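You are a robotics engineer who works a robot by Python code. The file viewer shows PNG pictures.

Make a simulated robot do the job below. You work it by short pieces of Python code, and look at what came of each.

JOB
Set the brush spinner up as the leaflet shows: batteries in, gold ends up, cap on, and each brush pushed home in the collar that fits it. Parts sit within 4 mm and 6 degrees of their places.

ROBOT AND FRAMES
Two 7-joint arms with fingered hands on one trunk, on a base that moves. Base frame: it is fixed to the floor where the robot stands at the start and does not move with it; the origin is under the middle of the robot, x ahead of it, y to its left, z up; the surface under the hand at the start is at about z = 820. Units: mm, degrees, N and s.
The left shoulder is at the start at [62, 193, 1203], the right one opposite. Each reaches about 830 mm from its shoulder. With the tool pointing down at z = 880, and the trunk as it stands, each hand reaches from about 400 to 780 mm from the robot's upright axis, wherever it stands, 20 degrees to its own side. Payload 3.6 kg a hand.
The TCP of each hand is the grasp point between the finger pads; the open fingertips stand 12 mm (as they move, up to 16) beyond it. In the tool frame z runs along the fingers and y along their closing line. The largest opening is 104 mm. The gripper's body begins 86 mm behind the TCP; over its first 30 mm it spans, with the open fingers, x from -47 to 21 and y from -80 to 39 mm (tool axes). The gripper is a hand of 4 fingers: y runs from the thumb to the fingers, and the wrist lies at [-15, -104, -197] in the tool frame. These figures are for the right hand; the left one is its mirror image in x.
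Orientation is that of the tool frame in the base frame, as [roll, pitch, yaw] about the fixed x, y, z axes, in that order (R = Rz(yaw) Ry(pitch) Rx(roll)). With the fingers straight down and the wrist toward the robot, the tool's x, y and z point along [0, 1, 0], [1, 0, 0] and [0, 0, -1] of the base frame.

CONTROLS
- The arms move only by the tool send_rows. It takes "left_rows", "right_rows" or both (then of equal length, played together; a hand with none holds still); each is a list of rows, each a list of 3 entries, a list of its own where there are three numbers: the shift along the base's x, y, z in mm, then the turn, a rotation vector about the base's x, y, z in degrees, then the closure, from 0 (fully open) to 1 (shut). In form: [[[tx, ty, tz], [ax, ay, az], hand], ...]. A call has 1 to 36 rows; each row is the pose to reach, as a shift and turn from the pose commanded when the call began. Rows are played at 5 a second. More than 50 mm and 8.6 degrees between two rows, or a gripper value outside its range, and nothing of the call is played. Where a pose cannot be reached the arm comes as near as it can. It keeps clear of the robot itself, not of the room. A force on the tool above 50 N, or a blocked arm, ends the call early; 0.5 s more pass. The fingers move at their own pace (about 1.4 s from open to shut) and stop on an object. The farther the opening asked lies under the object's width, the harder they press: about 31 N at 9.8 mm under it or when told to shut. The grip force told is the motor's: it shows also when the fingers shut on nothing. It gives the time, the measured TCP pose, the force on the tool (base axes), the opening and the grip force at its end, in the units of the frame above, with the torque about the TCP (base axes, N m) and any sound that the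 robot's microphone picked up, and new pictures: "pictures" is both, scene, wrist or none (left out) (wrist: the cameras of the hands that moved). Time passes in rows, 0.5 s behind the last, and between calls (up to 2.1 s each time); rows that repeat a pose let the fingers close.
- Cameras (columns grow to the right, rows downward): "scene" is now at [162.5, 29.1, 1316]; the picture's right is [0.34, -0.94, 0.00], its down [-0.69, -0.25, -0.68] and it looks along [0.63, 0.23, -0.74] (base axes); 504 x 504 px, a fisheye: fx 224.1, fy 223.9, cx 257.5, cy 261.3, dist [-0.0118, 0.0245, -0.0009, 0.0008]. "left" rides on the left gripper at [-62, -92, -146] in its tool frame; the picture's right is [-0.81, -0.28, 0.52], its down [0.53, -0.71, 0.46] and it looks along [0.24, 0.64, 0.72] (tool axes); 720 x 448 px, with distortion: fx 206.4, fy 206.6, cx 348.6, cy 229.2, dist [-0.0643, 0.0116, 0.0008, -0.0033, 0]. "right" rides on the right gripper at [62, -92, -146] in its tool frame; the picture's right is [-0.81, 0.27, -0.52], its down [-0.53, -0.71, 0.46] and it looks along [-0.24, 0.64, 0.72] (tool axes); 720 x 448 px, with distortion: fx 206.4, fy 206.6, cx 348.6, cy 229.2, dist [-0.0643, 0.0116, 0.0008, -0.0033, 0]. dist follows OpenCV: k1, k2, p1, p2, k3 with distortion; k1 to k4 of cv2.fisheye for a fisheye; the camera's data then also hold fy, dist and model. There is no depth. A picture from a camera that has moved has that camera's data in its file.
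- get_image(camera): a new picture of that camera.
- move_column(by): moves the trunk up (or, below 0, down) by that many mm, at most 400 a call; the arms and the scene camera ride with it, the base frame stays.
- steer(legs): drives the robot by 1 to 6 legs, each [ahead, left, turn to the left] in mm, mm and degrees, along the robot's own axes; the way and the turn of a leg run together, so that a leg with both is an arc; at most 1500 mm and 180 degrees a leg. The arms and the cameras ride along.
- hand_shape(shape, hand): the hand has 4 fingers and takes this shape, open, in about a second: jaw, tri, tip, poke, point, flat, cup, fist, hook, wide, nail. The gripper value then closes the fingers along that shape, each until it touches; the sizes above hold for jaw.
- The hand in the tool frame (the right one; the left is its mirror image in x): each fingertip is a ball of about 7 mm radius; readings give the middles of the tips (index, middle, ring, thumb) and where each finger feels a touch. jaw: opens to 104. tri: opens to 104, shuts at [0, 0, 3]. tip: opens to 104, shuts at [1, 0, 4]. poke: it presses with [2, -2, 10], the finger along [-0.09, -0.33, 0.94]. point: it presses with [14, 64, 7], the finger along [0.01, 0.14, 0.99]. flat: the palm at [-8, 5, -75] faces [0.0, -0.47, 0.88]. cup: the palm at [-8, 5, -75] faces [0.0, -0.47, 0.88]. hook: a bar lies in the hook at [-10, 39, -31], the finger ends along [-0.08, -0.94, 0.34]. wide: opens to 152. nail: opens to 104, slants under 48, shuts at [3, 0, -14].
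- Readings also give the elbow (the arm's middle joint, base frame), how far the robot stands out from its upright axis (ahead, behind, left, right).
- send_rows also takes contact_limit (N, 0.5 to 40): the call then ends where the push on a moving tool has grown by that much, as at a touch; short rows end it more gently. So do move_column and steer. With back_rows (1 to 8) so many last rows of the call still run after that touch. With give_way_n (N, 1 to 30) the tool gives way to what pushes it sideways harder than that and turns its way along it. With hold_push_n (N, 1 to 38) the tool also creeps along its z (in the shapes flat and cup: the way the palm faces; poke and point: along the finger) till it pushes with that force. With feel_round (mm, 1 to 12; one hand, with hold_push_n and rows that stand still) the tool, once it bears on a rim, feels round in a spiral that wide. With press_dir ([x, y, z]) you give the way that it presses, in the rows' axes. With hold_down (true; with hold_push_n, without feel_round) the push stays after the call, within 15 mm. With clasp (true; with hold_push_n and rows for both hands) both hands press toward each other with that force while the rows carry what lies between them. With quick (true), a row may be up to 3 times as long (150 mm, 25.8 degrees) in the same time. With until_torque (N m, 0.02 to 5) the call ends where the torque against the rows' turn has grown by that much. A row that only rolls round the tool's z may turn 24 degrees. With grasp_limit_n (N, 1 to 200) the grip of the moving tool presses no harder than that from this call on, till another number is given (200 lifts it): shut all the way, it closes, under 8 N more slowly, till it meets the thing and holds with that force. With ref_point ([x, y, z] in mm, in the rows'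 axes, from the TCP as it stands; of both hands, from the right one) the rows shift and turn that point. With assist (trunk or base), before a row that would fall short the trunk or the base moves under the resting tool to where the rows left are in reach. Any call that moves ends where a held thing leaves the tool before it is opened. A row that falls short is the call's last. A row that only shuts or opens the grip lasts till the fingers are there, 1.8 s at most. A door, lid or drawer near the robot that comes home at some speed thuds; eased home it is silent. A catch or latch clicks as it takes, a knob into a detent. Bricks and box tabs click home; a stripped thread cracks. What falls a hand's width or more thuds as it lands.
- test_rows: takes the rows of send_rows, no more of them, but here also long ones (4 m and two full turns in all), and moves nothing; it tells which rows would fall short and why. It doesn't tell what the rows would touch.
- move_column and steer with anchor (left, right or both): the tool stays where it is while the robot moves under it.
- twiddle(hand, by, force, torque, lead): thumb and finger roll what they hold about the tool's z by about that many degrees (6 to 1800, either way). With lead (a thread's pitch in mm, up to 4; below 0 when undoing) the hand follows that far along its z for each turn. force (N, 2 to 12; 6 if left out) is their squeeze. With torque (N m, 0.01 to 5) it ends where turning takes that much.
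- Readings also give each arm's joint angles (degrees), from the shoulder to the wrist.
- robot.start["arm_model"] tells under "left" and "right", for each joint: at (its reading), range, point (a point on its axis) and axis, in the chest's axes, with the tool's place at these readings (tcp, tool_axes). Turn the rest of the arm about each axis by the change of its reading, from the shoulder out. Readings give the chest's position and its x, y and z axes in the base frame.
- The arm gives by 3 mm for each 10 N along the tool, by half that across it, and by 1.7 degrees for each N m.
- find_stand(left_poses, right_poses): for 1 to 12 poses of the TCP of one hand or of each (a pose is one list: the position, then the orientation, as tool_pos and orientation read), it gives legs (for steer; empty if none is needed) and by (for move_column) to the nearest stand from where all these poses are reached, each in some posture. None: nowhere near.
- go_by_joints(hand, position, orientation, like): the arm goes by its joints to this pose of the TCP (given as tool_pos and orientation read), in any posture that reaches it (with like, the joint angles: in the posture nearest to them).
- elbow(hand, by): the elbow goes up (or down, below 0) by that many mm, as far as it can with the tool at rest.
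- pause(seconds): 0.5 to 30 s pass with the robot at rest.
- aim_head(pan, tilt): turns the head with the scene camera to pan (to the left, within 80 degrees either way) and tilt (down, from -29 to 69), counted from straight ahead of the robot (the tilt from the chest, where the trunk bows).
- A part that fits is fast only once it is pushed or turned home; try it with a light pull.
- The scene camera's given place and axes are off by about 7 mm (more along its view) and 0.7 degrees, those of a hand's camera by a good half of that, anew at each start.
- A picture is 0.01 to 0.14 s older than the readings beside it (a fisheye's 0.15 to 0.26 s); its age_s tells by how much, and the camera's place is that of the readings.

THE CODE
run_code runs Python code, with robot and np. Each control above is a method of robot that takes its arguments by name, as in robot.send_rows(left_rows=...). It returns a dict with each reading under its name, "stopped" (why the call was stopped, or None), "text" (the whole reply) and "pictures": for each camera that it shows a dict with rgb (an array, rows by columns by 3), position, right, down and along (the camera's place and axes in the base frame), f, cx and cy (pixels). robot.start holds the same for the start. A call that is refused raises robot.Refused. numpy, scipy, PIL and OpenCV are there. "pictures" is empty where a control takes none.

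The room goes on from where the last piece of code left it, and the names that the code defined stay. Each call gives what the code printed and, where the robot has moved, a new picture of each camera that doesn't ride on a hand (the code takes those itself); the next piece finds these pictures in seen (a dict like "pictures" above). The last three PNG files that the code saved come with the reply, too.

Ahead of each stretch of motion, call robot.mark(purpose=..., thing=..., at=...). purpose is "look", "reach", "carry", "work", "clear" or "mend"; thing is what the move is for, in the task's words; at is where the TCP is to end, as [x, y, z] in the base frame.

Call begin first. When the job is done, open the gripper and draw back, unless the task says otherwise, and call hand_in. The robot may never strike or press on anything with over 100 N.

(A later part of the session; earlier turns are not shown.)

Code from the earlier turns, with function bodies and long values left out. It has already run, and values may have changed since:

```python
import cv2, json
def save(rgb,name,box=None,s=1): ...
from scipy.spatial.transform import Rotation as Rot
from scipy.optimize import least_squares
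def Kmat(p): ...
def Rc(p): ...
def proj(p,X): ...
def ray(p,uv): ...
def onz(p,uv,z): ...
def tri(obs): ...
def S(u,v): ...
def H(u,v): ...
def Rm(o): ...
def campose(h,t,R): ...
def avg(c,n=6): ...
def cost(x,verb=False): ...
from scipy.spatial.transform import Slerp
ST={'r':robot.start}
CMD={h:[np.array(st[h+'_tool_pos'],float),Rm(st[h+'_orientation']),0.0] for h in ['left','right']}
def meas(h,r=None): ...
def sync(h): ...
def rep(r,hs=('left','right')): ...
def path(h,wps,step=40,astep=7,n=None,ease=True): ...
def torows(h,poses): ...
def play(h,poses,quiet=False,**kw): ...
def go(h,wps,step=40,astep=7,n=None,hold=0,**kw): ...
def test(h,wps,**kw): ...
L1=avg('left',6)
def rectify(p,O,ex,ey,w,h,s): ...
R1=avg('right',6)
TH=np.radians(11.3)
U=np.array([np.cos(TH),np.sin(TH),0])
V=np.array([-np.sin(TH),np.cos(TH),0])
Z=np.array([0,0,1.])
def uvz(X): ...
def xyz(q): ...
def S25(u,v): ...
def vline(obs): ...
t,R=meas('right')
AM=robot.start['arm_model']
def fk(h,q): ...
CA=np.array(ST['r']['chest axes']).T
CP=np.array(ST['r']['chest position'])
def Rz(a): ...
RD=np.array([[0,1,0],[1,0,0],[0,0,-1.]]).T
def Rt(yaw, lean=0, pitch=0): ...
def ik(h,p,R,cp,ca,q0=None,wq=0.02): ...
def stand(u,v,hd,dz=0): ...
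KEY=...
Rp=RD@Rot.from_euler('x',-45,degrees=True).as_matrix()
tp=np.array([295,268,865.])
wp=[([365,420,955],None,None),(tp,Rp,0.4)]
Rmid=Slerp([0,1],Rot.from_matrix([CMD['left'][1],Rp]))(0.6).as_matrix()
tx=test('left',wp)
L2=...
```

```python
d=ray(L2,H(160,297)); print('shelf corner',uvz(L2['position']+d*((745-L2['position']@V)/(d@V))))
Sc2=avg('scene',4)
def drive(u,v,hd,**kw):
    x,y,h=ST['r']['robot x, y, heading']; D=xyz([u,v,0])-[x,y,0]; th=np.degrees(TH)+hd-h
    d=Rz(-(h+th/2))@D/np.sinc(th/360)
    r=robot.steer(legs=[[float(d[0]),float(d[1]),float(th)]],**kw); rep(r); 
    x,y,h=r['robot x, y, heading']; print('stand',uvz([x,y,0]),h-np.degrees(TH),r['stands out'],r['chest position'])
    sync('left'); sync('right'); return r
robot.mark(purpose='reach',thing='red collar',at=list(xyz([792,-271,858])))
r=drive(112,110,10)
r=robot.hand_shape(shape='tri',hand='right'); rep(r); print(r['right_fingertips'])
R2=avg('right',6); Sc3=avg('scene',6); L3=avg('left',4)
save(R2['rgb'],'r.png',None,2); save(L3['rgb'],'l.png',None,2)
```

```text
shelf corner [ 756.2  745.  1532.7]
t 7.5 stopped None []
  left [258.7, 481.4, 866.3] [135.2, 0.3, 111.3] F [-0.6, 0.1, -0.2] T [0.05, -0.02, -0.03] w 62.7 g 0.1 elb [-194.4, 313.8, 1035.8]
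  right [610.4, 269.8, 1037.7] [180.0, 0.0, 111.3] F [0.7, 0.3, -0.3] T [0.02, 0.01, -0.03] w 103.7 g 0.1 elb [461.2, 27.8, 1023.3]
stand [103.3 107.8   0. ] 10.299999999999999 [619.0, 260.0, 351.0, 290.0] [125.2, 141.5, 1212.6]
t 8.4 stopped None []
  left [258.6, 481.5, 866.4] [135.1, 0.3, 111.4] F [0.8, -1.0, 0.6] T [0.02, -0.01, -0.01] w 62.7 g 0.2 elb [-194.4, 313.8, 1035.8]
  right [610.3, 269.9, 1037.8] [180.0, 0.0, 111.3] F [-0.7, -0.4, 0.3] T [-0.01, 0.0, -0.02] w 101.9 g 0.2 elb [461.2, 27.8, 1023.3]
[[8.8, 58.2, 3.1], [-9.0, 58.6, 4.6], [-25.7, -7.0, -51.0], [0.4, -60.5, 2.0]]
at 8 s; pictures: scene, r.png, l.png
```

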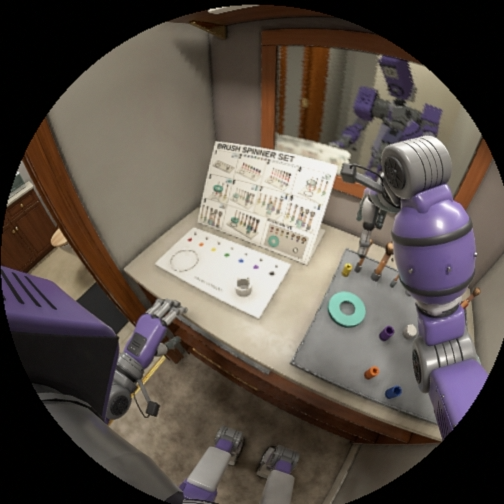

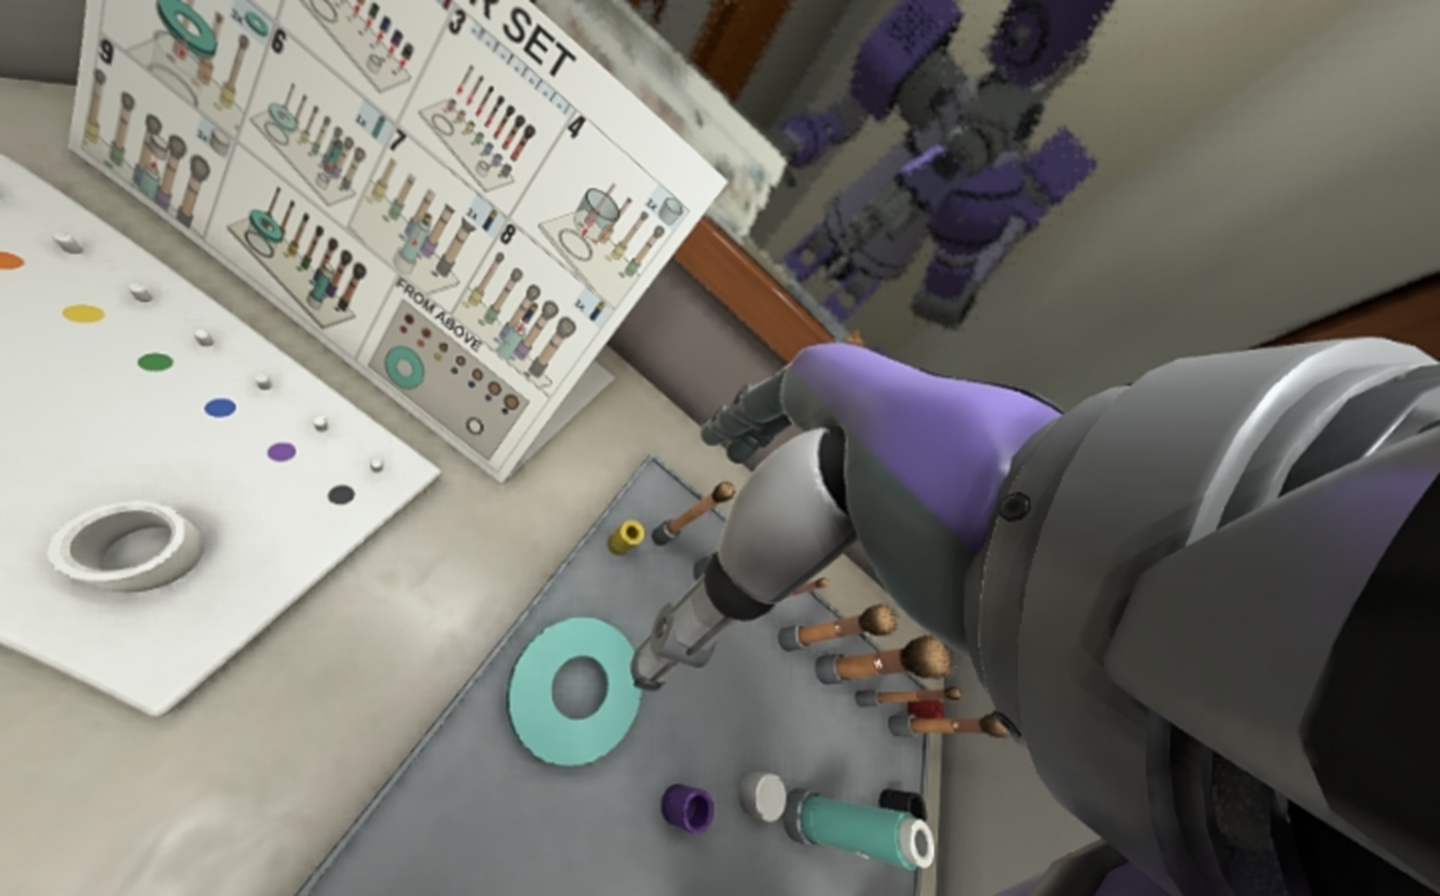

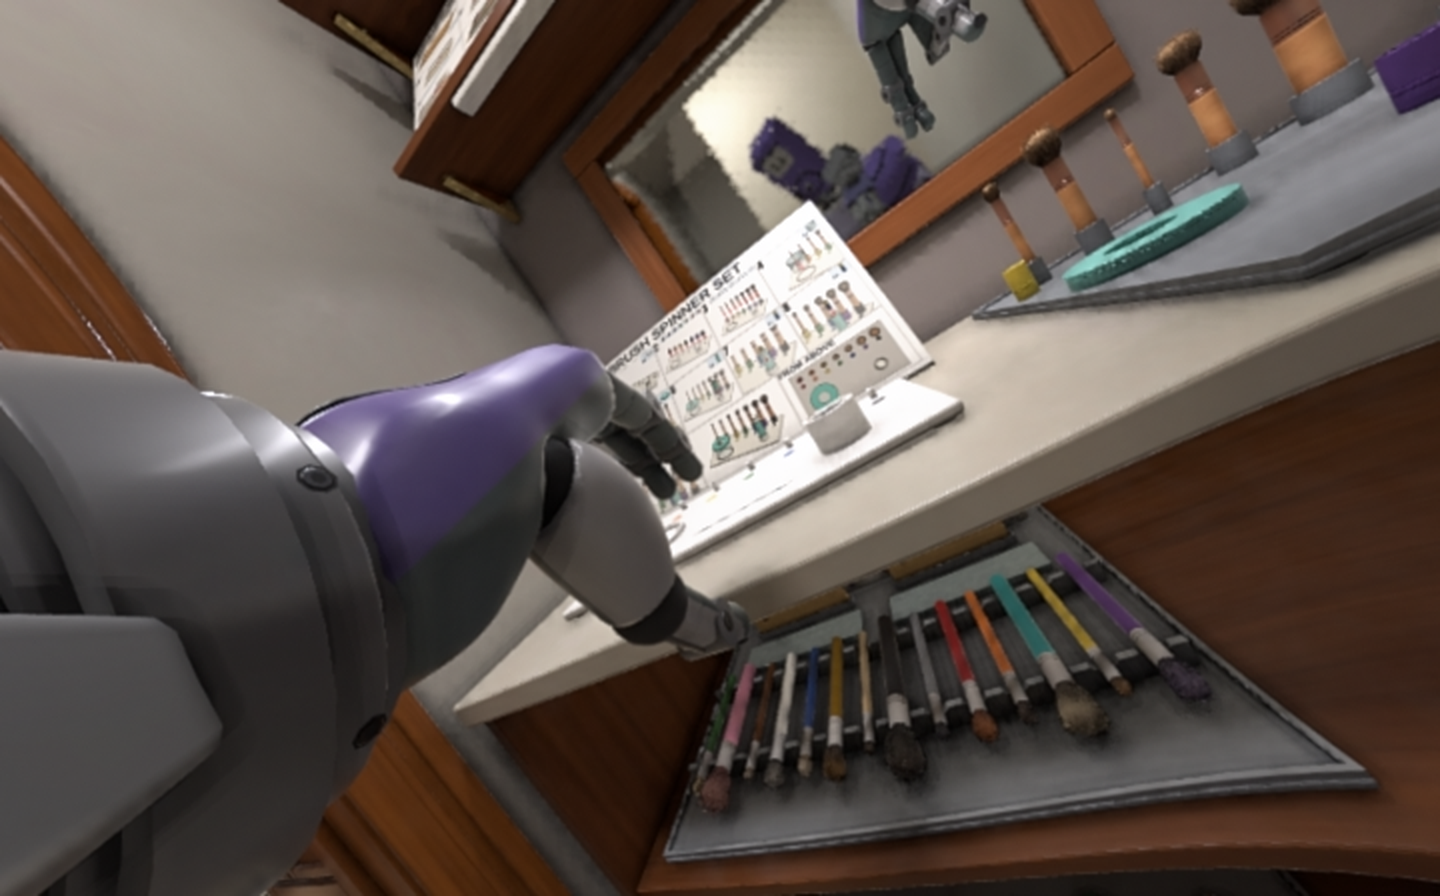

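```python
VIEWS={}
def snap(name,h='right',n=5):
    p=avg(h,n); p['h']=h; p['tcp'],p['R']=meas(h); p['cmd']=(CMD[h][0].copy(),CMD[h][1].copy()); p['width']=ST['r'][h+'_width']; p['tips']=np.array(ST['r'][h+'_fingertips']); p['q']=ST['r'][h+'_joint angles']; p['chest']=(np.array(ST['r']['chest position']),np.array(ST['r']['chest axes']).T); p['base']=tuple(ST['r']['robot x, y, heading'])
    VIEWS[name]=p; return p
p=snap('R2')
R1['h']='right'; R1['tcp']=np.array([541.7,-55.3,1038.]); R1['R']=Rm([-179.9,0,89.9]); R1['cmd']=None; R1['base']=(1.8,2.8,-.1); VIEWS['R1']=R1
def cl(w): return float(np.clip(1-w/104.,0,1))
wp=[(xyz([735,-130,1020]),Rt(0,3),cl(44))]
print(test('right',wp+[(xyz([792,-271,1000]),Rt(0,6),None),(xyz([792,-271,858]),Rt(0,6),None)]))
r=go('right',wp); print(uvz(r['right_elbow']),r['right_fingertips'],r['right_joint angles'])
p=snap('R3'); save(p['rgb'],'r.png',None,2)
```

```text
every row is in reach
right fingertips at the last pose, as now bent (base frame): [[885.0, -91.0, 857.0], [889.0, -108.0, 854.0], [829.0, -142.0, 907.0], [771.0, -123.0, 857.0]]
t 10.7 stopped None []
  right [743.1, 17.0, 1018.9] [180.0, -2.8, 101.4] F [-1.1, 0.2, 0.2] T [0.0, 0.06, 0.02] w 43.3 g 0.0 elb [449.6, -140.0, 1034.7]
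[ 413.5 -225.4 1034.7] [[7.9, 28.8, 4.2], [-9.5, 27.3, 3.4], [-24.7, -7.1, -56.3], [0.2, -27.8, 3.1]] [65.6, 37.9, -6.0, 99.0, 34.7, -97.7, 19.5]
at 11 s; pictures: scene, r.png
```

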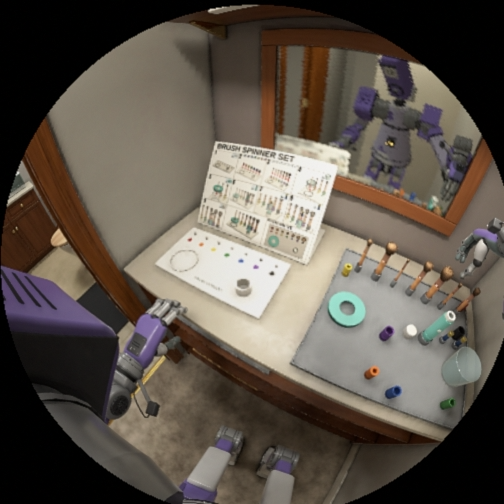

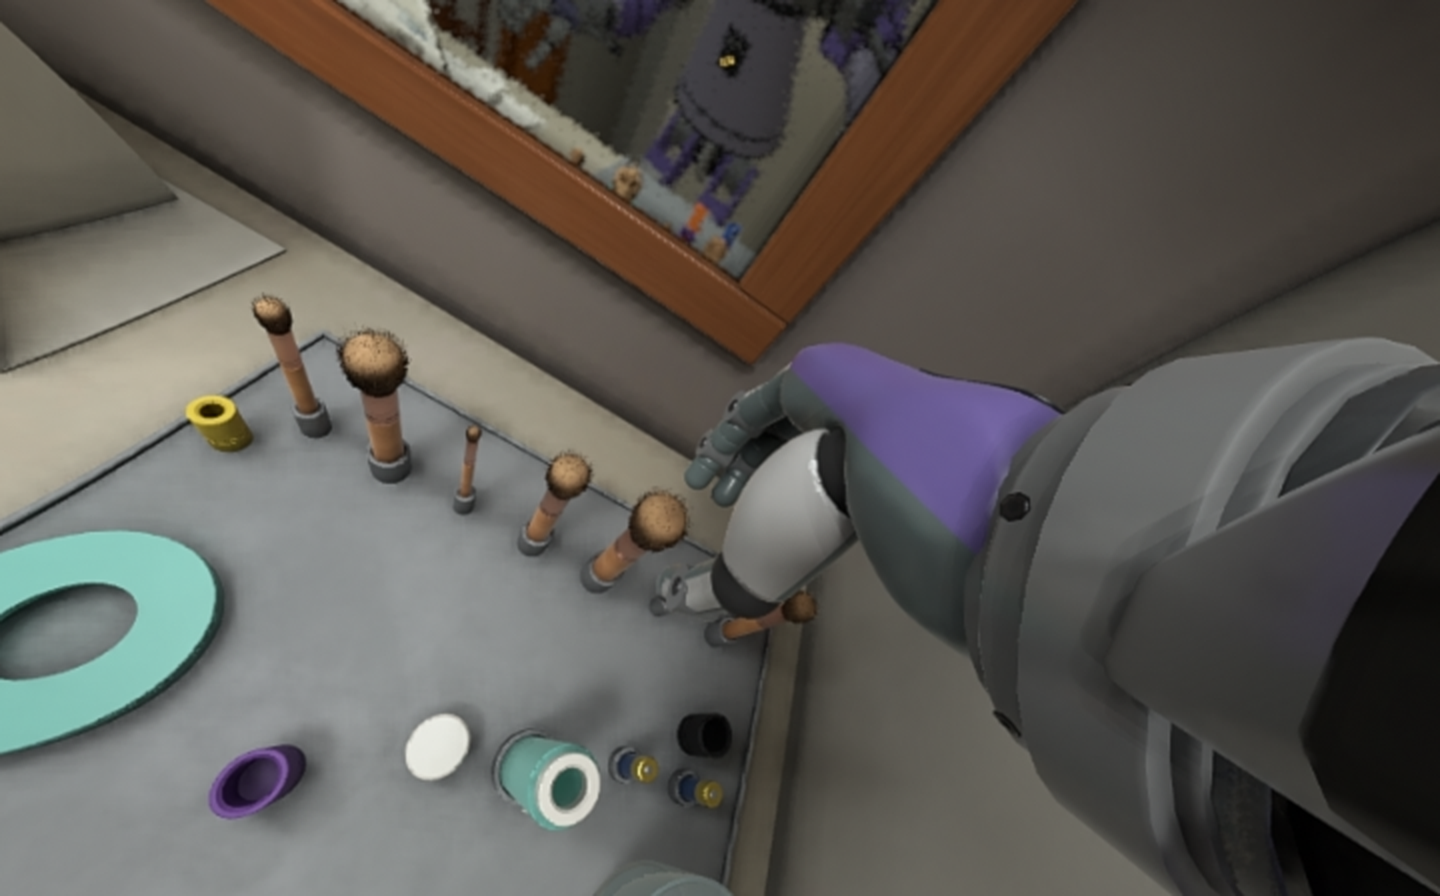

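```python
R3=VIEWS['R3']; R2=VIEWS['R2']
for k,ob in {'b7head':[(R1,H(747,372)),(R2,H(992,724)),(R3,H(798,606))],'b5head':[(R1,H(648,303)),(R2,H(926,657)),(R3,H(659,520))],'b4head':[(R1,H(584,275)),(R2,H(878,619)),(R3,H(569,475))],
 'yellow':[(R1,H(301,249)),(R2,H(632,532)),(R3,H(212,409))],'purple':[(R1,H(412,463)),(R2,H(700,813)),(R3,H(246,786))],'cap':[(R1,H(518,464)),(R2,H(769,797)),(R3,H(438,747))],'spin':[(R1,H(623,425)),(R2,H(922,844)),(R3,H(568,788))],
 'black':[(R1,H(697,470)),(R3,H(713,736))],'bat1':[(R1,H(659,478)),(R3,H(647,769))],'bat2':[(R1,H(702,496)),(R3,H(712,794))],'matTL':[(R1,H(350,211)),(R2,H(650,457)),(R3,H(324,335))],'red':[(R1,H(728,404)),(R2,H(940,709))]}.items():
    X,e=tri(ob); print(k,uvz(X),e)
save(R2['rgb'],'r.png',(420,320,520,420),10)
```

```text
b7head [ 772.4 -247.8  941.2] [2.  2.2 1.1]
b5head [ 770.1 -126.1  954.5] [2.4 3.1 0.7]
b4head [770.7 -66.6 948. ] [1.1 1.7 0.6]
yellow [735.1 143.8 862. ] [0.6 1.6 1.1]
purple [589.6 -14.7 864.1] [0.4 0.7 0.4]
cap [628.2 -82.1 848.5] [0.7 1.1 0.5]
spin [ 634.3 -136.9  949.9] [0.4 1.  1.3]
black [ 689.6 -246.8  863.7] [0.6 0.6]
bat1 [ 656.3 -202.6  871.1] [0.4 0.4]
bat2 [ 656.  -252.1  871.6] [0.3 0.3]
matTL [842.1 170.7 826.8] [1.5 1.9 0.8]
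red [ 803.5 -276.6  863.6] [0.2 0.2]
at 11 s; pictures: r.png
```

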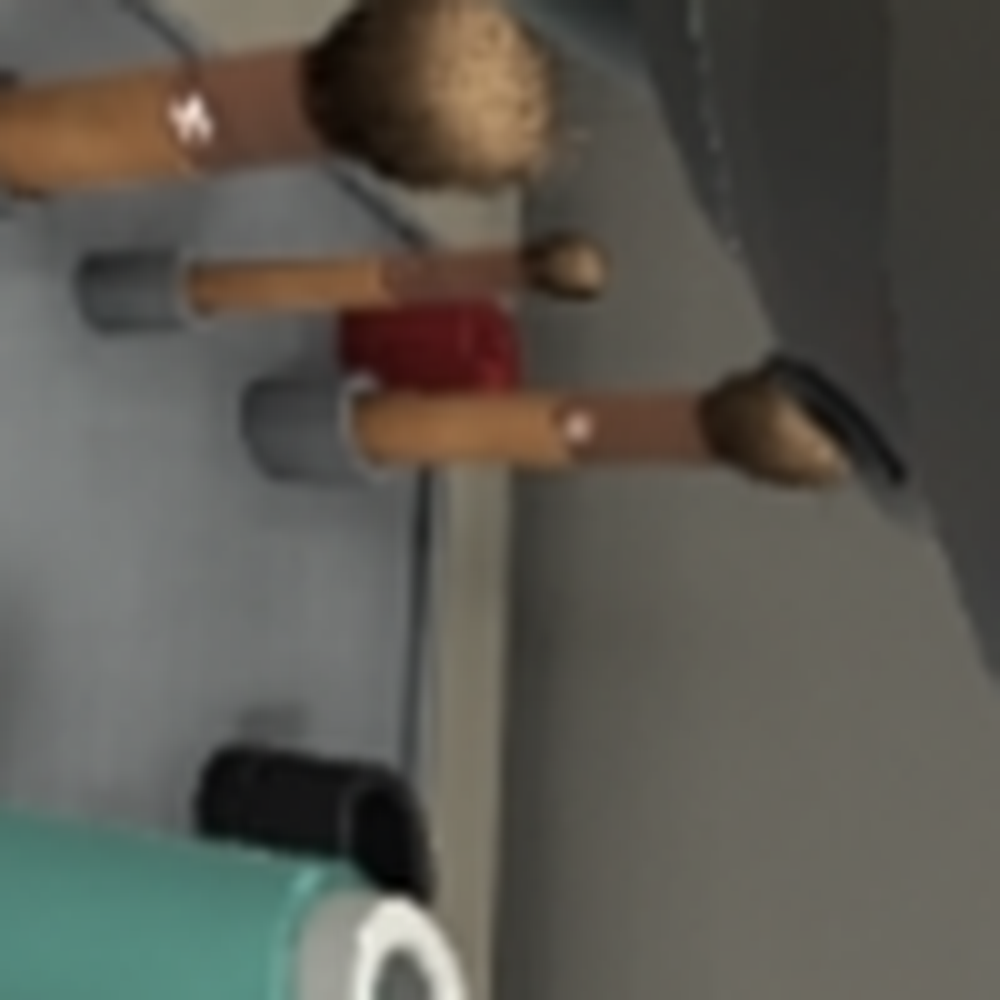

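```python
def chest(): return np.array(ST['r']['chest position']),np.array(ST['r']['chest axes']).T
cp,ca=chest()
j,e,el=ik('right',*meas('right'),cp,ca); print(j.round(),uvz(el))
for z in (985,853):
    j,e,el=ik('right',xyz([800,-275,z]),Rt(0,6),cp,ca,ST['r']['right_joint angles']); print(j.round(),e,uvz(el))
CMD['right'][0]+=np.array([-1.5,0.3,-0.5])
wp=[(xyz([798,-272,988]),Rt(0,6),cl(40))]
print(test('right',wp+[(xyz([803,-277,853]),None,None)]))
```

```text
[ 72.  54. -26.  99.  49. -86.  33.] [ 402.2 -283.8 1088.6]
[ 77.  51. -17.  60.  54. -73.  -1.] 0.01291790879381244 [ 419.7 -272.5 1100.7]
[ 67.  35.   6.  49.  38. -64. -17.] 0.0010752672183854826 [ 421.2 -219.2 1035.2]
every row is in reach
right fingertips at the last pose, as now bent (base frame): [[869.0, -101.0, 851.0], [872.0, -118.0, 849.0], [842.0, -147.0, 907.0], [815.0, -120.0, 851.0]]
at 11 s; pictures: scene
```

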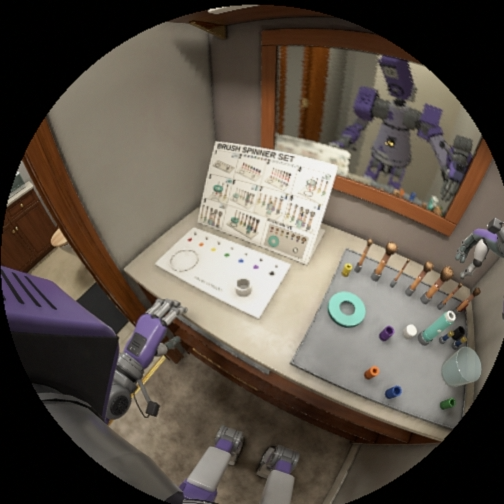

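```python
def info(h='right'):
    r=ST['r']; t,R=meas(h); print('tcp',uvz(t),'cmd',uvz(CMD[h][0]),'elbow',uvz(r[h+'_elbow']),'q',r[h+'_joint angles'],'tips',r[h+'_fingertips'],{k:v for k,v in r.items() if 'touch' in k or 'feel' in k})
r=go('right',wp); info()
p=snap('R4'); save(p['rgb'],'r.png',None,2); save(p['rgb'],'r2.png',(260,200,420,380),7)
```

```text
t 12.4 stopped None []
  right [837.1, -112.2, 989.6] [-179.9, -6.1, 101.2] F [-0.2, -0.9, 0.1] T [0.01, 0.02, 0.02] w 40.3 g 0.0 elb [469.6, -156.4, 1082.8]
tcp [ 798.9 -274.1  989.6] cmd [ 798. -272.  988.] elbow [ 429.9 -245.4 1082.8] q [75.8, 43.2, -2.4, 60.7, 41.9, -79.9, -6.4] tips [[7.8, 27.4, 4.7], [-8.8, 26.7, 4.2], [-24.3, -6.4, -55.1], [0.2, -27.8, 3.1]] {}
at 12 s; pictures: scene, r.png, r2.png
```

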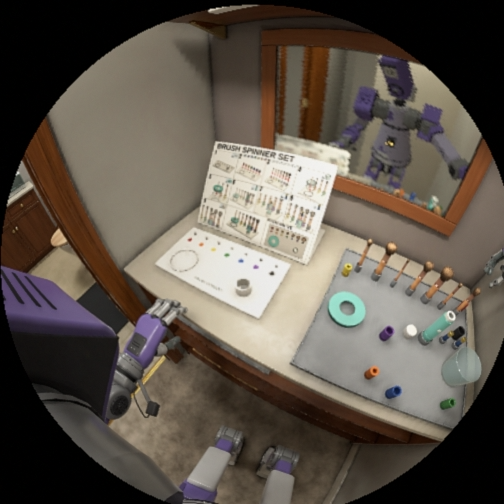

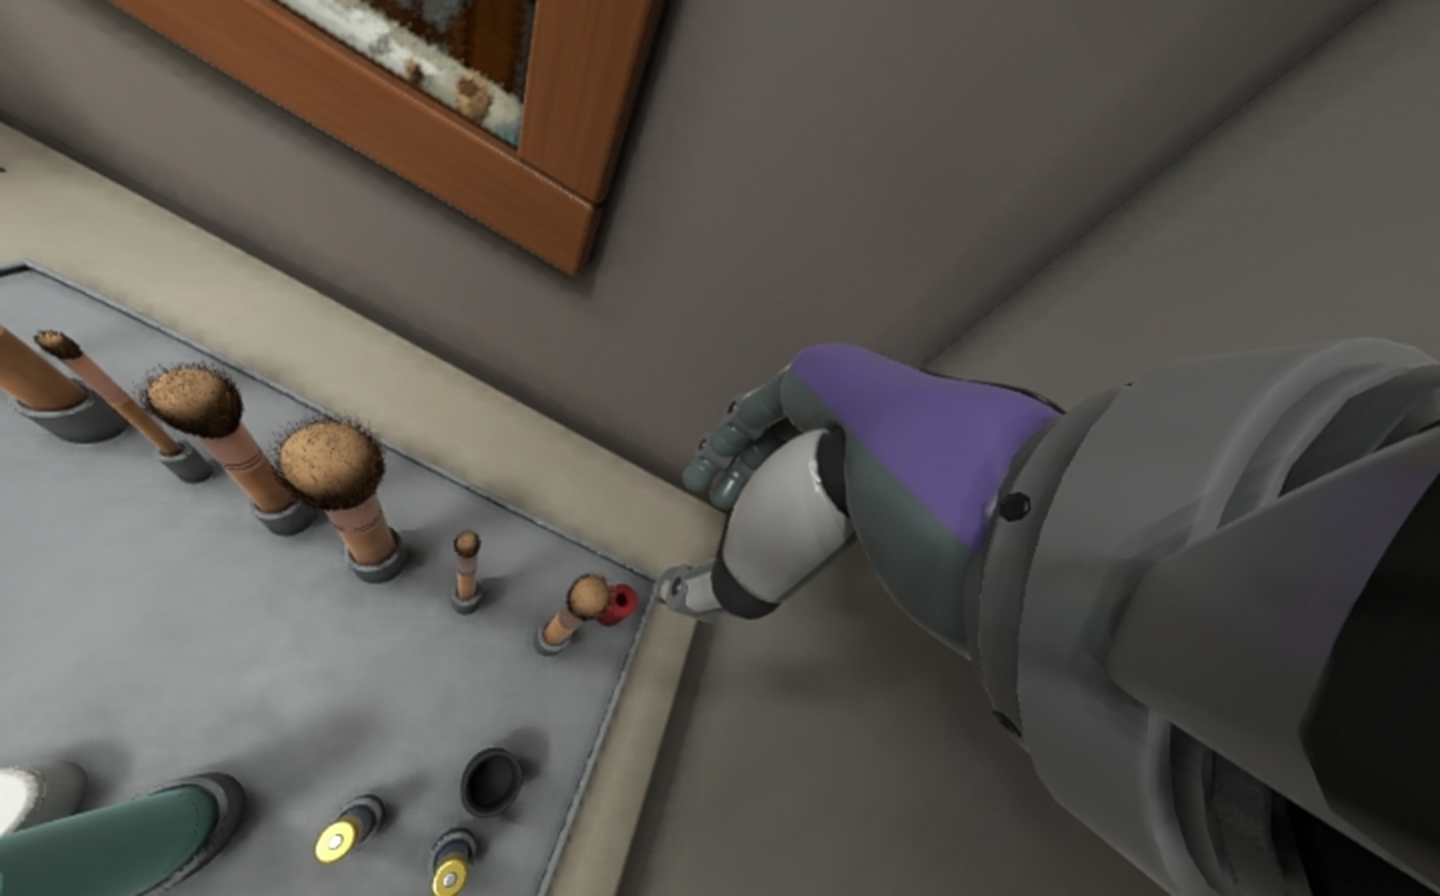

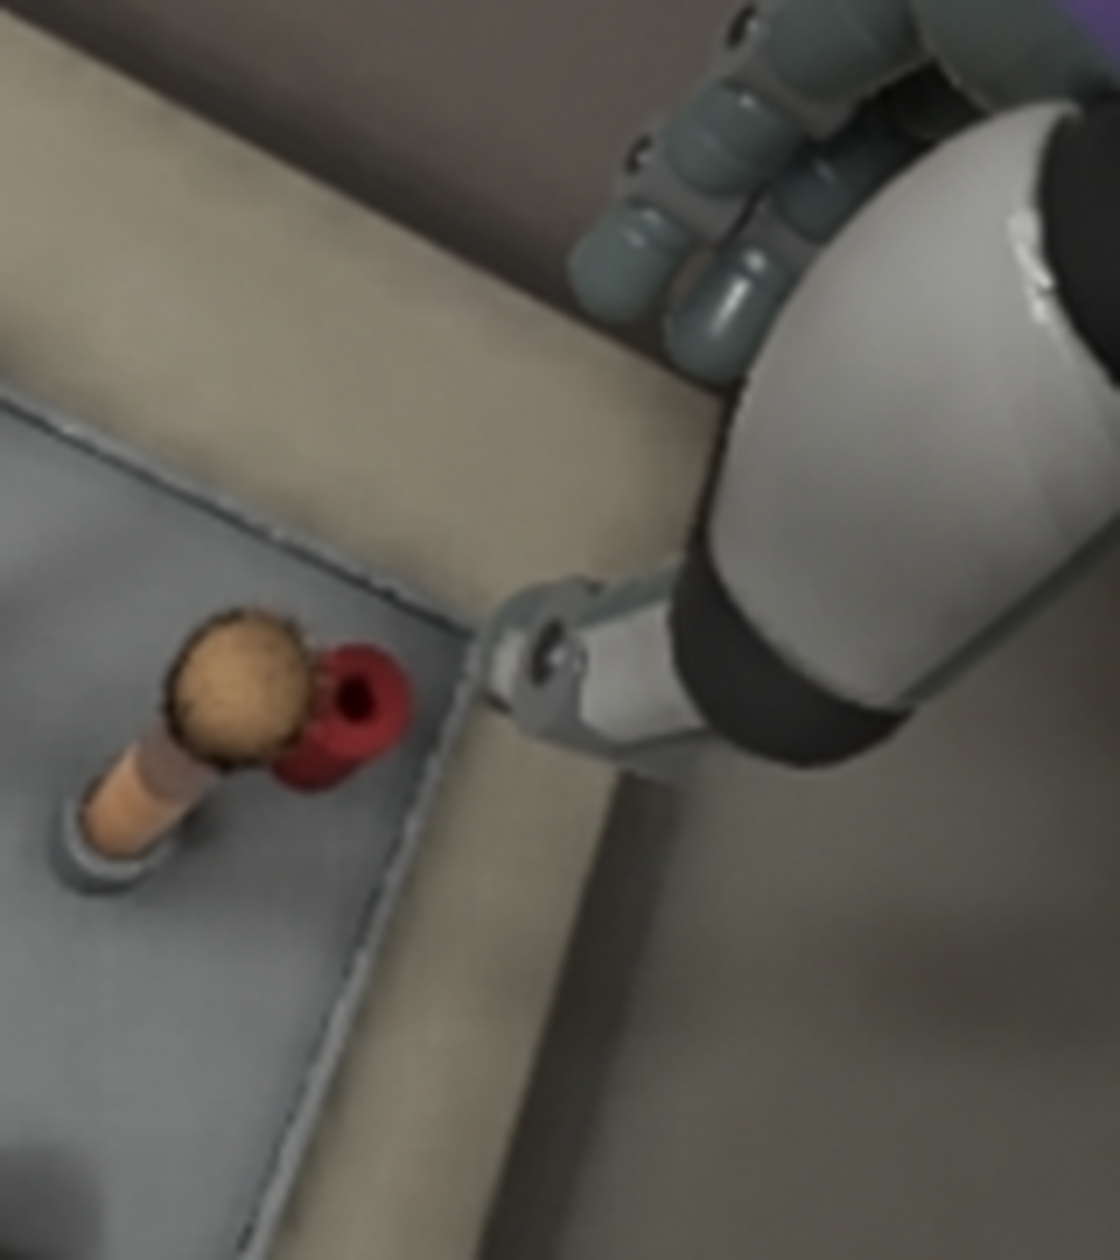

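```python
src=r'''
NOMT=np.array([62,-92,-146.]); NOMR=np.array([[-0.81,-0.534,-0.243],[0.276,-0.712,0.6455],[-0.518,0.456,0.7235]])
_u,_s,_v=np.linalg.svd(NOMR); NOMR=_u@_v
CAL=np.zeros(6)
def rv(x): return Rot.from_rotvec(x,degrees=True).as_matrix()
def rawtool(p):
    # tool pose: mean of the TCP reading and of the camera's reading
    R2_=Rc(p)@NOMR.T; u,s,v=np.linalg.svd(p['R']+R2_); R=u@v
    return (p['tcp']+p['position']-R@NOMT)/2,R
def toolpose(p,dv=None,db=None):
    if 'raw' not in p: p['raw']=rawtool(p)
    t,R=p['raw']; dv=p.get('dv',np.zeros(6)) if dv is None else dv; db=DB.get(p['st'],np.zeros(3)) if db is None else db
    t=t+dv[:3]; R=rv(dv[3:])@R
    Rb=Rz(db[2]); c=np.array([p['base'][0],p['base'][1],0])
    return c+Rb@(t-c)+[db[0],db[1],0],Rb@R
def cam(p,cal=None,dv=None,db=None):
    cal=CAL if cal is None else cal; t,R=toolpose(p,dv,db)
    q={k:p[k] for k in ('f','fy','cx','cy','dist','model','rgb')}
    q['position']=t+R@(NOMT+cal[:3]); M=R@rv(cal[3:])@NOMR; q['right'],q['down'],q['along']=M.T; return q
def toolcam(p,cal=None):
    cal=CAL if cal is None else cal
    q={k:p[k] for k in ('f','fy','cx','cy','dist','model','rgb')}
    q['position']=NOMT+cal[:3]; q['right'],q['down'],q['along']=(rv(cal[3:])@NOMR).T; return q
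def handmask(p):
    m=np.zeros((896,1440),np.uint8)
    poly=[(1440,355),(1350,335),(1180,355),(1130,382),(1060,405),(1000,380),(920,365),(840,340),(800,350),(778,375),(775,440),(730,495),(705,560),(712,600),(750,622),(790,605),(850,545),(900,615),(970,660),(995,730),(1040,790),(1130,850),(1000,896),(1440,896)]
    cv2.fillPoly(m,[np.array(poly,np.int32)],1); c=toolcam(p)
    tips=p.get('tips',np.array([[6,59,3],[-11,59,4],[-28,60,0],[0,-60,2.]]))
    for i,b in ((0,(795,395)),(1,(790,430)),(3,(735,590))):
        a=(proj(c,tips[i])[0]*2).astype(int); cv2.line(m,tuple(map(int,a)),b,1,52 if i==3 else 40)
    return cv2.resize(m,(720,448),interpolation=cv2.INTER_NEAREST)
def edgepts(o,kind,a,C):
    # o: dict with u,v,z0,z1,r,rin ; a: parameter ; C camera position (uvz)
    d=np.array([C[0]-o['u'],C[1]-o['v']]); D=np.hypot(*d); a0=np.arctan2(d[1],d[0])
    if kind in('top','in','bot'):
        r=o['rin'] if kind=='in' else o.get('rb',o['r']) if kind=='bot' else o['r']; z=o['z0'] if kind=='bot' else o['z1']
        q=np.c_[o['u']+r*np.cos(a),o['v']+r*np.sin(a),np.full(len(a),z)]
    else:
        s=1 if kind=='sl' else -1; b=a0+s*np.arccos(min(o['r']/D,1)); r=o.get('rb',o['r'])+(o['r']-o.get('rb',o['r']))*a
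        q=np.c_[o['u']+r*np.cos(b),o['v']+r*np.sin(b),o['z0']+(o['z1']-o['z0'])*a]
    return q
BUV=np.array([U,V,Z])
def occluded(q,C,skip,objs):
    out=np.zeros(len(q),bool)
    for k,o in objs.items():
        if k==skip or o['z1']-o['z0']<3: continue
        for z in np.linspace(o['z0'],o['z1'],max(3,int((o['z1']-o['z0'])/4))):
            s=(z-q[:,2])/(C[2]-q[:,2]); x=q[:,:2]+s[:,None]*(C[:2]-q[:,:2])
            out|=(s>0.002)&(s<1)&(np.hypot(x[:,0]-o['u'],x[:,1]-o['v'])<o['r']+1.5)
    return out
def samples(o,c):
    C=uvz(c['position']); a0=np.arctan2(C[1]-o['v'],C[0]-o['u']); res=[]; n=o.get('n',24)
    for kind in o['kinds']:
        if kind=='far': res.append(('top',a0+np.pi+np.linspace(-1.4,1.4,n//2)))
        elif kind in('top','in'): res.append((kind,np.linspace(0,2*np.pi,n,endpoint=False)))
        elif kind=='bot': res.append(('bot',a0+np.linspace(-1.2,1.2,n//3)))
        elif kind=='side':
            if np.hypot(C[0]-o['u'],C[1]-o['v'])>2*o['r']:
                for s in('sl','sr'): res.append((s,np.linspace(.15,.85,n//4)))
    return res
def findedges(name,k,objs,win=2.0,shift=0,thr=5,c=None,mask=None):
    p=VIEWS[name]; o=objs[k]; c=c or cam(p); C=uvz(c['position'])
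    if 'g' not in p: p['g']=cv2.GaussianBlur(p['rgb'].astype(np.float32),(0,0),0.5); p['mask']=handmask(p)
    L=[]
    for kind,a in samples(o,c):
        q=edgepts(o,kind,a,C); X=q@BUV
        cc=(X-c['position'])@Rc(c)
        if (cc[:,2]<0.35*np.linalg.norm(cc,axis=1)).any(): continue
        uv=proj(c,X); t=proj(c,edgepts(o,kind,a+1e-3,C)@BUV)-uv; t/=np.linalg.norm(t,axis=1)[:,None]+1e-12; nn=np.c_[-t[:,1],t[:,0]]
        ok=(uv[:,0]>4)&(uv[:,0]<715)&(uv[:,1]>4)&(uv[:,1]<443)
        ui=np.clip(uv,0,[719,447]).round().astype(int); ok&=(p['mask'] if mask is None else mask)[ui[:,1],ui[:,0]]==0
        ok&=~occluded(q,C,k,objs)
        for i in np.where(ok)[0]: L.append((kind,a[i],uv[i],nn[i]))
    if len(L)<5: return []
    uv=np.array([l[2] for l in L]); nn=np.array([l[3] for l in L])
    def grad(x):
        f=lambda y:cv2.remap(p['g'],y[...,0].astype(np.float32),y[...,1].astype(np.float32),cv2.INTER_CUBIC)
        return np.linalg.norm(f(x+.5*nn[:,None])-f(x-.5*nn[:,None]),axis=-1)
    if shift:
        sh=np.array([(i,j) for i in np.arange(-shift,shift+.1,.5) for j in np.arange(-shift,shift+.1,.5)])
        uv=uv+sh[np.argmax(np.sqrt(grad(uv[:,None]+sh[None])).sum(0))]
    s=np.arange(-win,win+.01,.125); g=grad(uv[:,None]+s[None,:,None]*nn[:,None]); i=np.argmax(g*np.exp(-.5*(s/win)**2),1); out=[]
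    for m,l in enumerate(L):
        j=i[m]
        while 0<j<len(s)-1 and max(g[m,j-1],g[m,j+1])>g[m,j]: j+=1 if g[m,j+1]>g[m,j-1] else -1
        if 0<j<len(s)-1 and g[m,j]>thr: out.append((l[0],l[1],uv[m]+s[j]*nn[m],nn[m]))
    res=[]
    for kind in set(x[0] for x in out):
        xs=[x for x in out if x[0]==kind]; res.append((name,k,kind,np.array([x[1] for x in xs]),np.array([x[2] for x in xs]),np.array([x[3] for x in xs])))
    return res
def overlay(name,objs,ks=None,box=None,s=3,fn='o.png',c=None,E=None):
    p=VIEWS[name]; c=c or cam(p); C=uvz(c['position']); box=box or (0,0,720,448)
    im=cv2.resize(np.clip(p['rgb'],0,255).astype(np.uint8)[box[1]:box[3],box[0]:box[2]],None,fx=s,fy=s,interpolation=cv2.INTER_CUBIC)
    for k in ks or objs:
        for kind,a in samples(objs[k],c):
            X=edgepts(objs[k],kind,a,C)@BUV; cc=(X-c['position'])@Rc(c)
            if (cc[:,2]<0.35*np.linalg.norm(cc,axis=1)).any(): continue
            for x in (proj(c,X)-box[:2]+.5)*s-.5: cv2.circle(im,(int(round(x[0])),int(round(x[1]))),1 if s<6 else 2,(0,255,255) if k!='ring' else (255,0,0),-1)
    if fn: save(im,fn)
    return im
def ba(E,free,objs,freecal=False,freeviews=(),freest=(),extra=None,verb=True,sv=(.6,.1)):
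    global CAL
    keys=[(k,f) for k in free for f in free[k]]; fv=list(freeviews); fs=list(freest)
    x0=np.r_[[objs[k][f] for k,f in keys],CAL if freecal else [],*[VIEWS[n].get('dv',np.zeros(6)) for n in fv],*[DB.get(s,np.zeros(3)) for s in fs]]
    names=sorted(set(e[0] for e in E))
    def unpack(x):
        ob={k:dict(o) for k,o in objs.items()}
        for i,(k,f) in enumerate(keys): ob[k][f]=x[i]
        i=len(keys); cal=CAL
        if freecal: cal=x[i:i+6]; i+=6
        dv={n:x[i+6*j:i+6*j+6] for j,n in enumerate(fv)}; i+=6*len(fv)
        db={s:x[i+3*j:i+3*j+3] for j,s in enumerate(fs)}
        return ob,cal,dv,db
    def f(x):
        ob,cal,dv,db=unpack(x); cs={n:cam(VIEWS[n],cal,dv.get(n),db.get(VIEWS[n]['st'])) for n in names}; r=[]
        for n in names:
            c=cs[n]; C=uvz(c['position']); es=[e for e in E if e[0]==n]
            X=np.vstack([edgepts(ob[k],kind,a,C) for _,k,kind,a,uv,nn in es])@BUV
            r.append(((proj(c,X)-np.vstack([e[4] for e in es]))*np.vstack([e[5] for e in es])).sum(1)/.6)
        r=np.concatenate(r); f.n=len(r); f.r=r*.6; r=np.sign(r)*np.sqrt(np.log1p(r*r))
        pr=[(x[:len(keys)]-x0[:len(keys)])/8]
        if freecal: pr.append(cal/np.r_[[2.5]*3,[.3]*3])
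        for n in fv: pr.append(dv[n]/np.r_[[sv[0]]*3,[sv[1]]*3])
        for s in fs: pr.append(db[s]/[4,4,.3])
        if extra: pr.append(extra(ob,cal))
        return np.r_[r,np.concatenate(pr)]
    s=least_squares(f,x0,max_nfev=15,x_scale='jac'); ob,cal,dv,db=unpack(s.x); f(s.x)
    for k in free: objs[k].update(ob[k])
    CAL=np.array(cal)
    for n in fv: VIEWS[n]['dv']=dv[n]
    DB.update(db)
    if verb: print('n',f.n,'med|res|',np.median(np.abs(f.r)).round(2),'cal',np.round(CAL,2).tolist())
def show(ks,objs=None):
    objs=objs or OB
    for k in ks: print(k,{f:round(float(v),1) for f,v in objs[k].items() if f in('u','v','z0','z1','r','rin','rb')})
'''
exec(src); DB={}
VIEWS['R1']['st']=0
for n in ('R2','R3','R4'): VIEWS[n]['st']=1
R4=VIEWS['R4']
for k,ob in {'red':[('R1',H(728,404)),('R2',H(940,709)),('R4',(310.2,299.1))],'black':[('R1',H(697,470)),('R3',H(713,736)),('R4',H(491,783))],'bat1':[('R1',H(659,478)),('R3',H(647,769)),('R4',H(335,842))],'bat2':[('R1',H(702,496)),('R3',H(712,794)),('R4',H(450,878))],'b7h':[('R1',H(747,372)),('R3',H(798,606)),('R4',H(589,597))],'ring':[('R1',H(256,384)),('R2',H(580,688))]}.items():
    X,e=tri([(cam(VIEWS[n]),q) for n,q in ob]); print(k,uvz(X),e)
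c2=cam(VIEWS['R2'])
for k,q in dict(K=(341,494),P=(282,452),B=(220,407),G=(155,362),Y=(83,313),pK=(377,464),pP=(320,422),pB=(262,380),pG=(202,336),pY=(138,290),pO=(64,240),sock=(118,545)).items(): print(k,uvz(onz(c2,H(*q),831 if len(k)==1 else 841 if k!='sock' else 860)))
for k,q in dict(orange=(301,615),blue=(404,685),green=(650,698)).items(): print(k,uvz(onz(cam(R1),H(*q),863)))
```

```text
red [ 803.5 -275.2  863.1] [1.  0.2 1.2]
black [ 690.  -248.7  860.1] [1.8 0.4 1.5]
bat1 [ 654.6 -201.1  872.7] [0.6 1.1 0.7]
bat2 [ 654.9 -251.2  871.7] [0.6 0.8 0.5]
b7h [ 771.3 -246.5  942.3] [1.  1.1 0.5]
ring [615.  105.4 842.1] [0.4 0.4]
K [623.5 329.5 831. ]
P [621.  378.6 831. ]
B [618.9 429.3 831. ]
G [616.2 478.7 831. ]
Y [614.1 529.  831. ]
pK [652.3 328.7 841. ]
pP [650.1 378.7 841. ]
pB [647.4 427.9 841. ]
pG [645.1 477.5 841. ]
pY [643.1 527.  841. ]
pO [640.6 576.7 841. ]
sock [533.7 362.9 860. ]
orange [477.5  -5.7 863. ]
blue [453.4 -71.9 863. ]
green [ 472.7 -232.6  863. ]
at 12 s; pictures: none, as the robot has not moved
```

```python
MZ=827.
def cyl(u,v,z0,z1,r,rin=0,kinds=('top','in','side','bot'),**k): return dict(u=u,v=v,z0=z0,z1=z1,r=r,rin=rin,kinds=kinds,**k)
OB={'red':cyl(803.5,-275.5,MZ,862,11.5,3.5),'yellow':cyl(735,144,MZ,862,11.5,5.5),'purple':cyl(589.6,-14.7,MZ,862,14.5,11),'orange':cyl(478,-5.7,MZ,862,11.5,4.5),'blue':cyl(453.5,-72,MZ,862,12.5,9),'green':cyl(473,-233,MZ,862,11.5,7),'black':cyl(690,-248,MZ,862,16,13,('far','side','bot')),
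'cap':cyl(628,-82,MZ,848.5,16,0,('far','side')),'neck':cyl(634,-137,940,950,13,7.5,('far','in')),'body':cyl(634,-137,845,940,16,0,('side',)),'ring':cyl(615,105.4,MZ,841,53,23,('top','in'),n=48),
'bat1':cyl(654.6,-201.3,840,872,7,0,('far','side')),'bat2':cyl(655,-251.3,840,872,7,0,('far','side')),
'sock':cyl(533.7,362.9,831,860,23,17.5,('far','in'),n=36)}
for k,(u,v) in dict(K=(623.5,329.5),P=(621,378.6),B=(618.9,429.3),G=(616.2,478.7),Y=(614.1,529),O=(611.7,579),R=(609.3,629)).items(): OB['d'+k]=cyl(u,v,831,831,9,0,('top',))
for i,(v,r) in enumerate([(113.5,5),(53.5,10),(-6.5,2.8),(-66.5,8),(-126.5,12),(-186.5,3.8),(-246.5,6.3)]):
    OB['b%d'%(i+1)]=cyl(771,v,852,920,r,0,('side',)); OB['h%d'%(i+1)]=cyl(771,v,925,952,r*1.55,0,())
for it,(sh,win) in enumerate([(3,2.5),(0,2),(0,1.5)]):
    E=[e for n in ('R1','R2','R3','R4') for k in OB if OB[k]['kinds'] for e in findedges(n,k,OB,win,sh)]
    seen_={k:set(e[0] for e in E if e[1]==k) for k in OB}
    free={}
    for k,s in seen_.items():
        if not s: continue
        f=['u','v','r']
        if len(s)>1 and not(k[0]=='b' and k[1].isdigit()) and k!='body': f+=['z1']
        if 'in' in OB[k]['kinds']: f+=['rin']
        if 'bot' in OB[k]['kinds'] and len(s)>1: f+=['z0']
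        free[k]=f
    ba(E,free,OB,True,('R1','R2','R3','R4'),(0,))
show([k for k in OB if k[0]!='h']); print(DB,[VIEWS[n]['dv'].round(2).tolist() for n in ('R1','R2','R3','R4')])
overlay('R3',OB,box=(0,120,440,448),s=3.5,fn='o1.png'); overlay('R4',OB,box=(0,140,400,448),s=3.5,fn='o2.png'); _=overlay('R2',OB,box=(0,100,520,448),s=3,fn='o3.png')
```

```text
n 1690 med|res| 0.18 cal [0.0, 0.23, 0.25, 0.03, -0.14, -0.0]
n 1743 med|res| 0.15 cal [-0.19, 0.49, -0.09, 0.13, -0.14, -0.01]
n 1749 med|res| 0.14 cal [-0.31, 0.51, -0.09, 0.16, -0.14, -0.02]
red {'u': 802.9, 'v': -275.4, 'z0': 828.6, 'z1': 865.3, 'r': 10.8, 'rin': 4.3}
yellow {'u': 734.1, 'v': 143.4, 'z0': 825.9, 'z1': 860.3, 'r': 10.8, 'rin': 5.6}
purple {'u': 590.1, 'v': -15.0, 'z0': 826.5, 'z1': 860.8, 'r': 13.2, 'rin': 9.9}
orange {'u': 477.1, 'v': -6.2, 'z0': 827.0, 'z1': 862.0, 'r': 10.7, 'rin': 4.7}
blue {'u': 454.2, 'v': -72.3, 'z0': 827.0, 'z1': 862.0, 'r': 11.7, 'rin': 8.6}
green {'u': 476.0, 'v': -234.4, 'z0': 827.0, 'z1': 862.0, 'r': 10.9, 'rin': 6.8}
black {'u': 690.0, 'v': -251.0, 'z0': 827.8, 'z1': 861.4, 'r': 14.6, 'rin': 13.0}
cap {'u': 627.7, 'v': -82.6, 'z0': 827.0, 'z1': 850.9, 'r': 15.8, 'rin': 0.0}
neck {'u': 634.7, 'v': -136.9, 'z0': 940.0, 'z1': 950.4, 'r': 13.2, 'rin': 7.6}
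body {'u': 634.8, 'v': -136.9, 'z0': 845.0, 'z1': 940.0, 'r': 15.7, 'rin': 0.0}
ring {'u': 616.2, 'v': 104.1, 'z0': 827.0, 'z1': 839.2, 'r': 50.2, 'rin': 21.8}
bat1 {'u': 655.1, 'v': -201.9, 'z0': 840.0, 'z1': 876.1, 'r': 6.4, 'rin': 0.0}
bat2 {'u': 654.7, 'v': -251.4, 'z0': 840.0, 'z1': 876.7, 'r': 6.4, 'rin': 0.0}
sock {'u': 536.2, 'v': 362.6, 'z0': 831.0, 'z1': 860.0, 'r': 22.3, 'rin': 16.5}
dK {'u': 622.8, 'v': 327.9, 'z0': 831.0, 'z1': 831.0, 'r': 7.5, 'rin': 0.0}
dP {'u': 620.6, 'v': 377.6, 'z0': 831.0, 'z1': 831.0, 'r': 7.6, 'rin': 0.0}
dB {'u': 618.3, 'v': 427.2, 'z0': 831.0, 'z1': 831.0, 'r': 7.6, 'rin': 0.0}
dG {'u': 615.9, 'v': 476.9, 'z0': 831.0, 'z1': 831.0, 'r': 7.7, 'rin': 0.0}
dY {'u': 613.5, 'v': 526.6, 'z0': 831.0, 'z1': 831.0, 'r': 7.7, 'rin': 0.0}
dO {'u': 611.3, 'v': 575.8, 'z0': 831.0, 'z1': 831.0, 'r': 7.4, 'rin': 0.0}
dR {'u': 609.3, 'v': 629.0, 'z0': 831.0, 'z1': 831.0, 'r': 9.0, 'rin': 0.0}
b1 {'u': 769.2, 'v': 113.0, 'z0': 852.0, 'z1': 920.0, 'r': 5.1, 'rin': 0.0}
b2 {'u': 769.5, 'v': 52.8, 'z0': 852.0, 'z1': 920.0, 'r': 8.4, 'rin': 0.0}
b3 {'u': 769.0, 'v': -7.0, 'z0': 852.0, 'z1': 920.0, 'r': 3.3, 'rin': 0.0}
b4 {'u': 769.7, 'v': -66.7, 'z0': 852.0, 'z1': 920.0, 'r': 7.5, 'rin': 0.0}
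b5 {'u': 769.6, 'v': -126.5, 'z0': 852.0, 'z1': 920.0, 'r': 10.2, 'rin': 0.0}
b6 {'u': 769.6, 'v': -186.5, 'z0': 852.0, 'z1': 920.0, 'r': 4.6, 'rin': 0.0}
b7 {'u': 770.3, 'v': -246.7, 'z0': 852.0, 'z1': 920.0, 'r': 6.6, 'rin': 0.0}
{0: array([ 0.9, -0.3,  0.1])} [[0.02, -0.01, 0.05, -0.04, -0.01, 0.01], [0.13, 0.08, 0.09, -0.01, -0.0, 0.04], [-0.27, -0.17, 0.17, 0.01, 0.03, -0.02], [0.14, 0.13, -0.31, 0.01, 0.01, -0.03]]
at 12 s; pictures: o1.png, o2.png, o3.png
```

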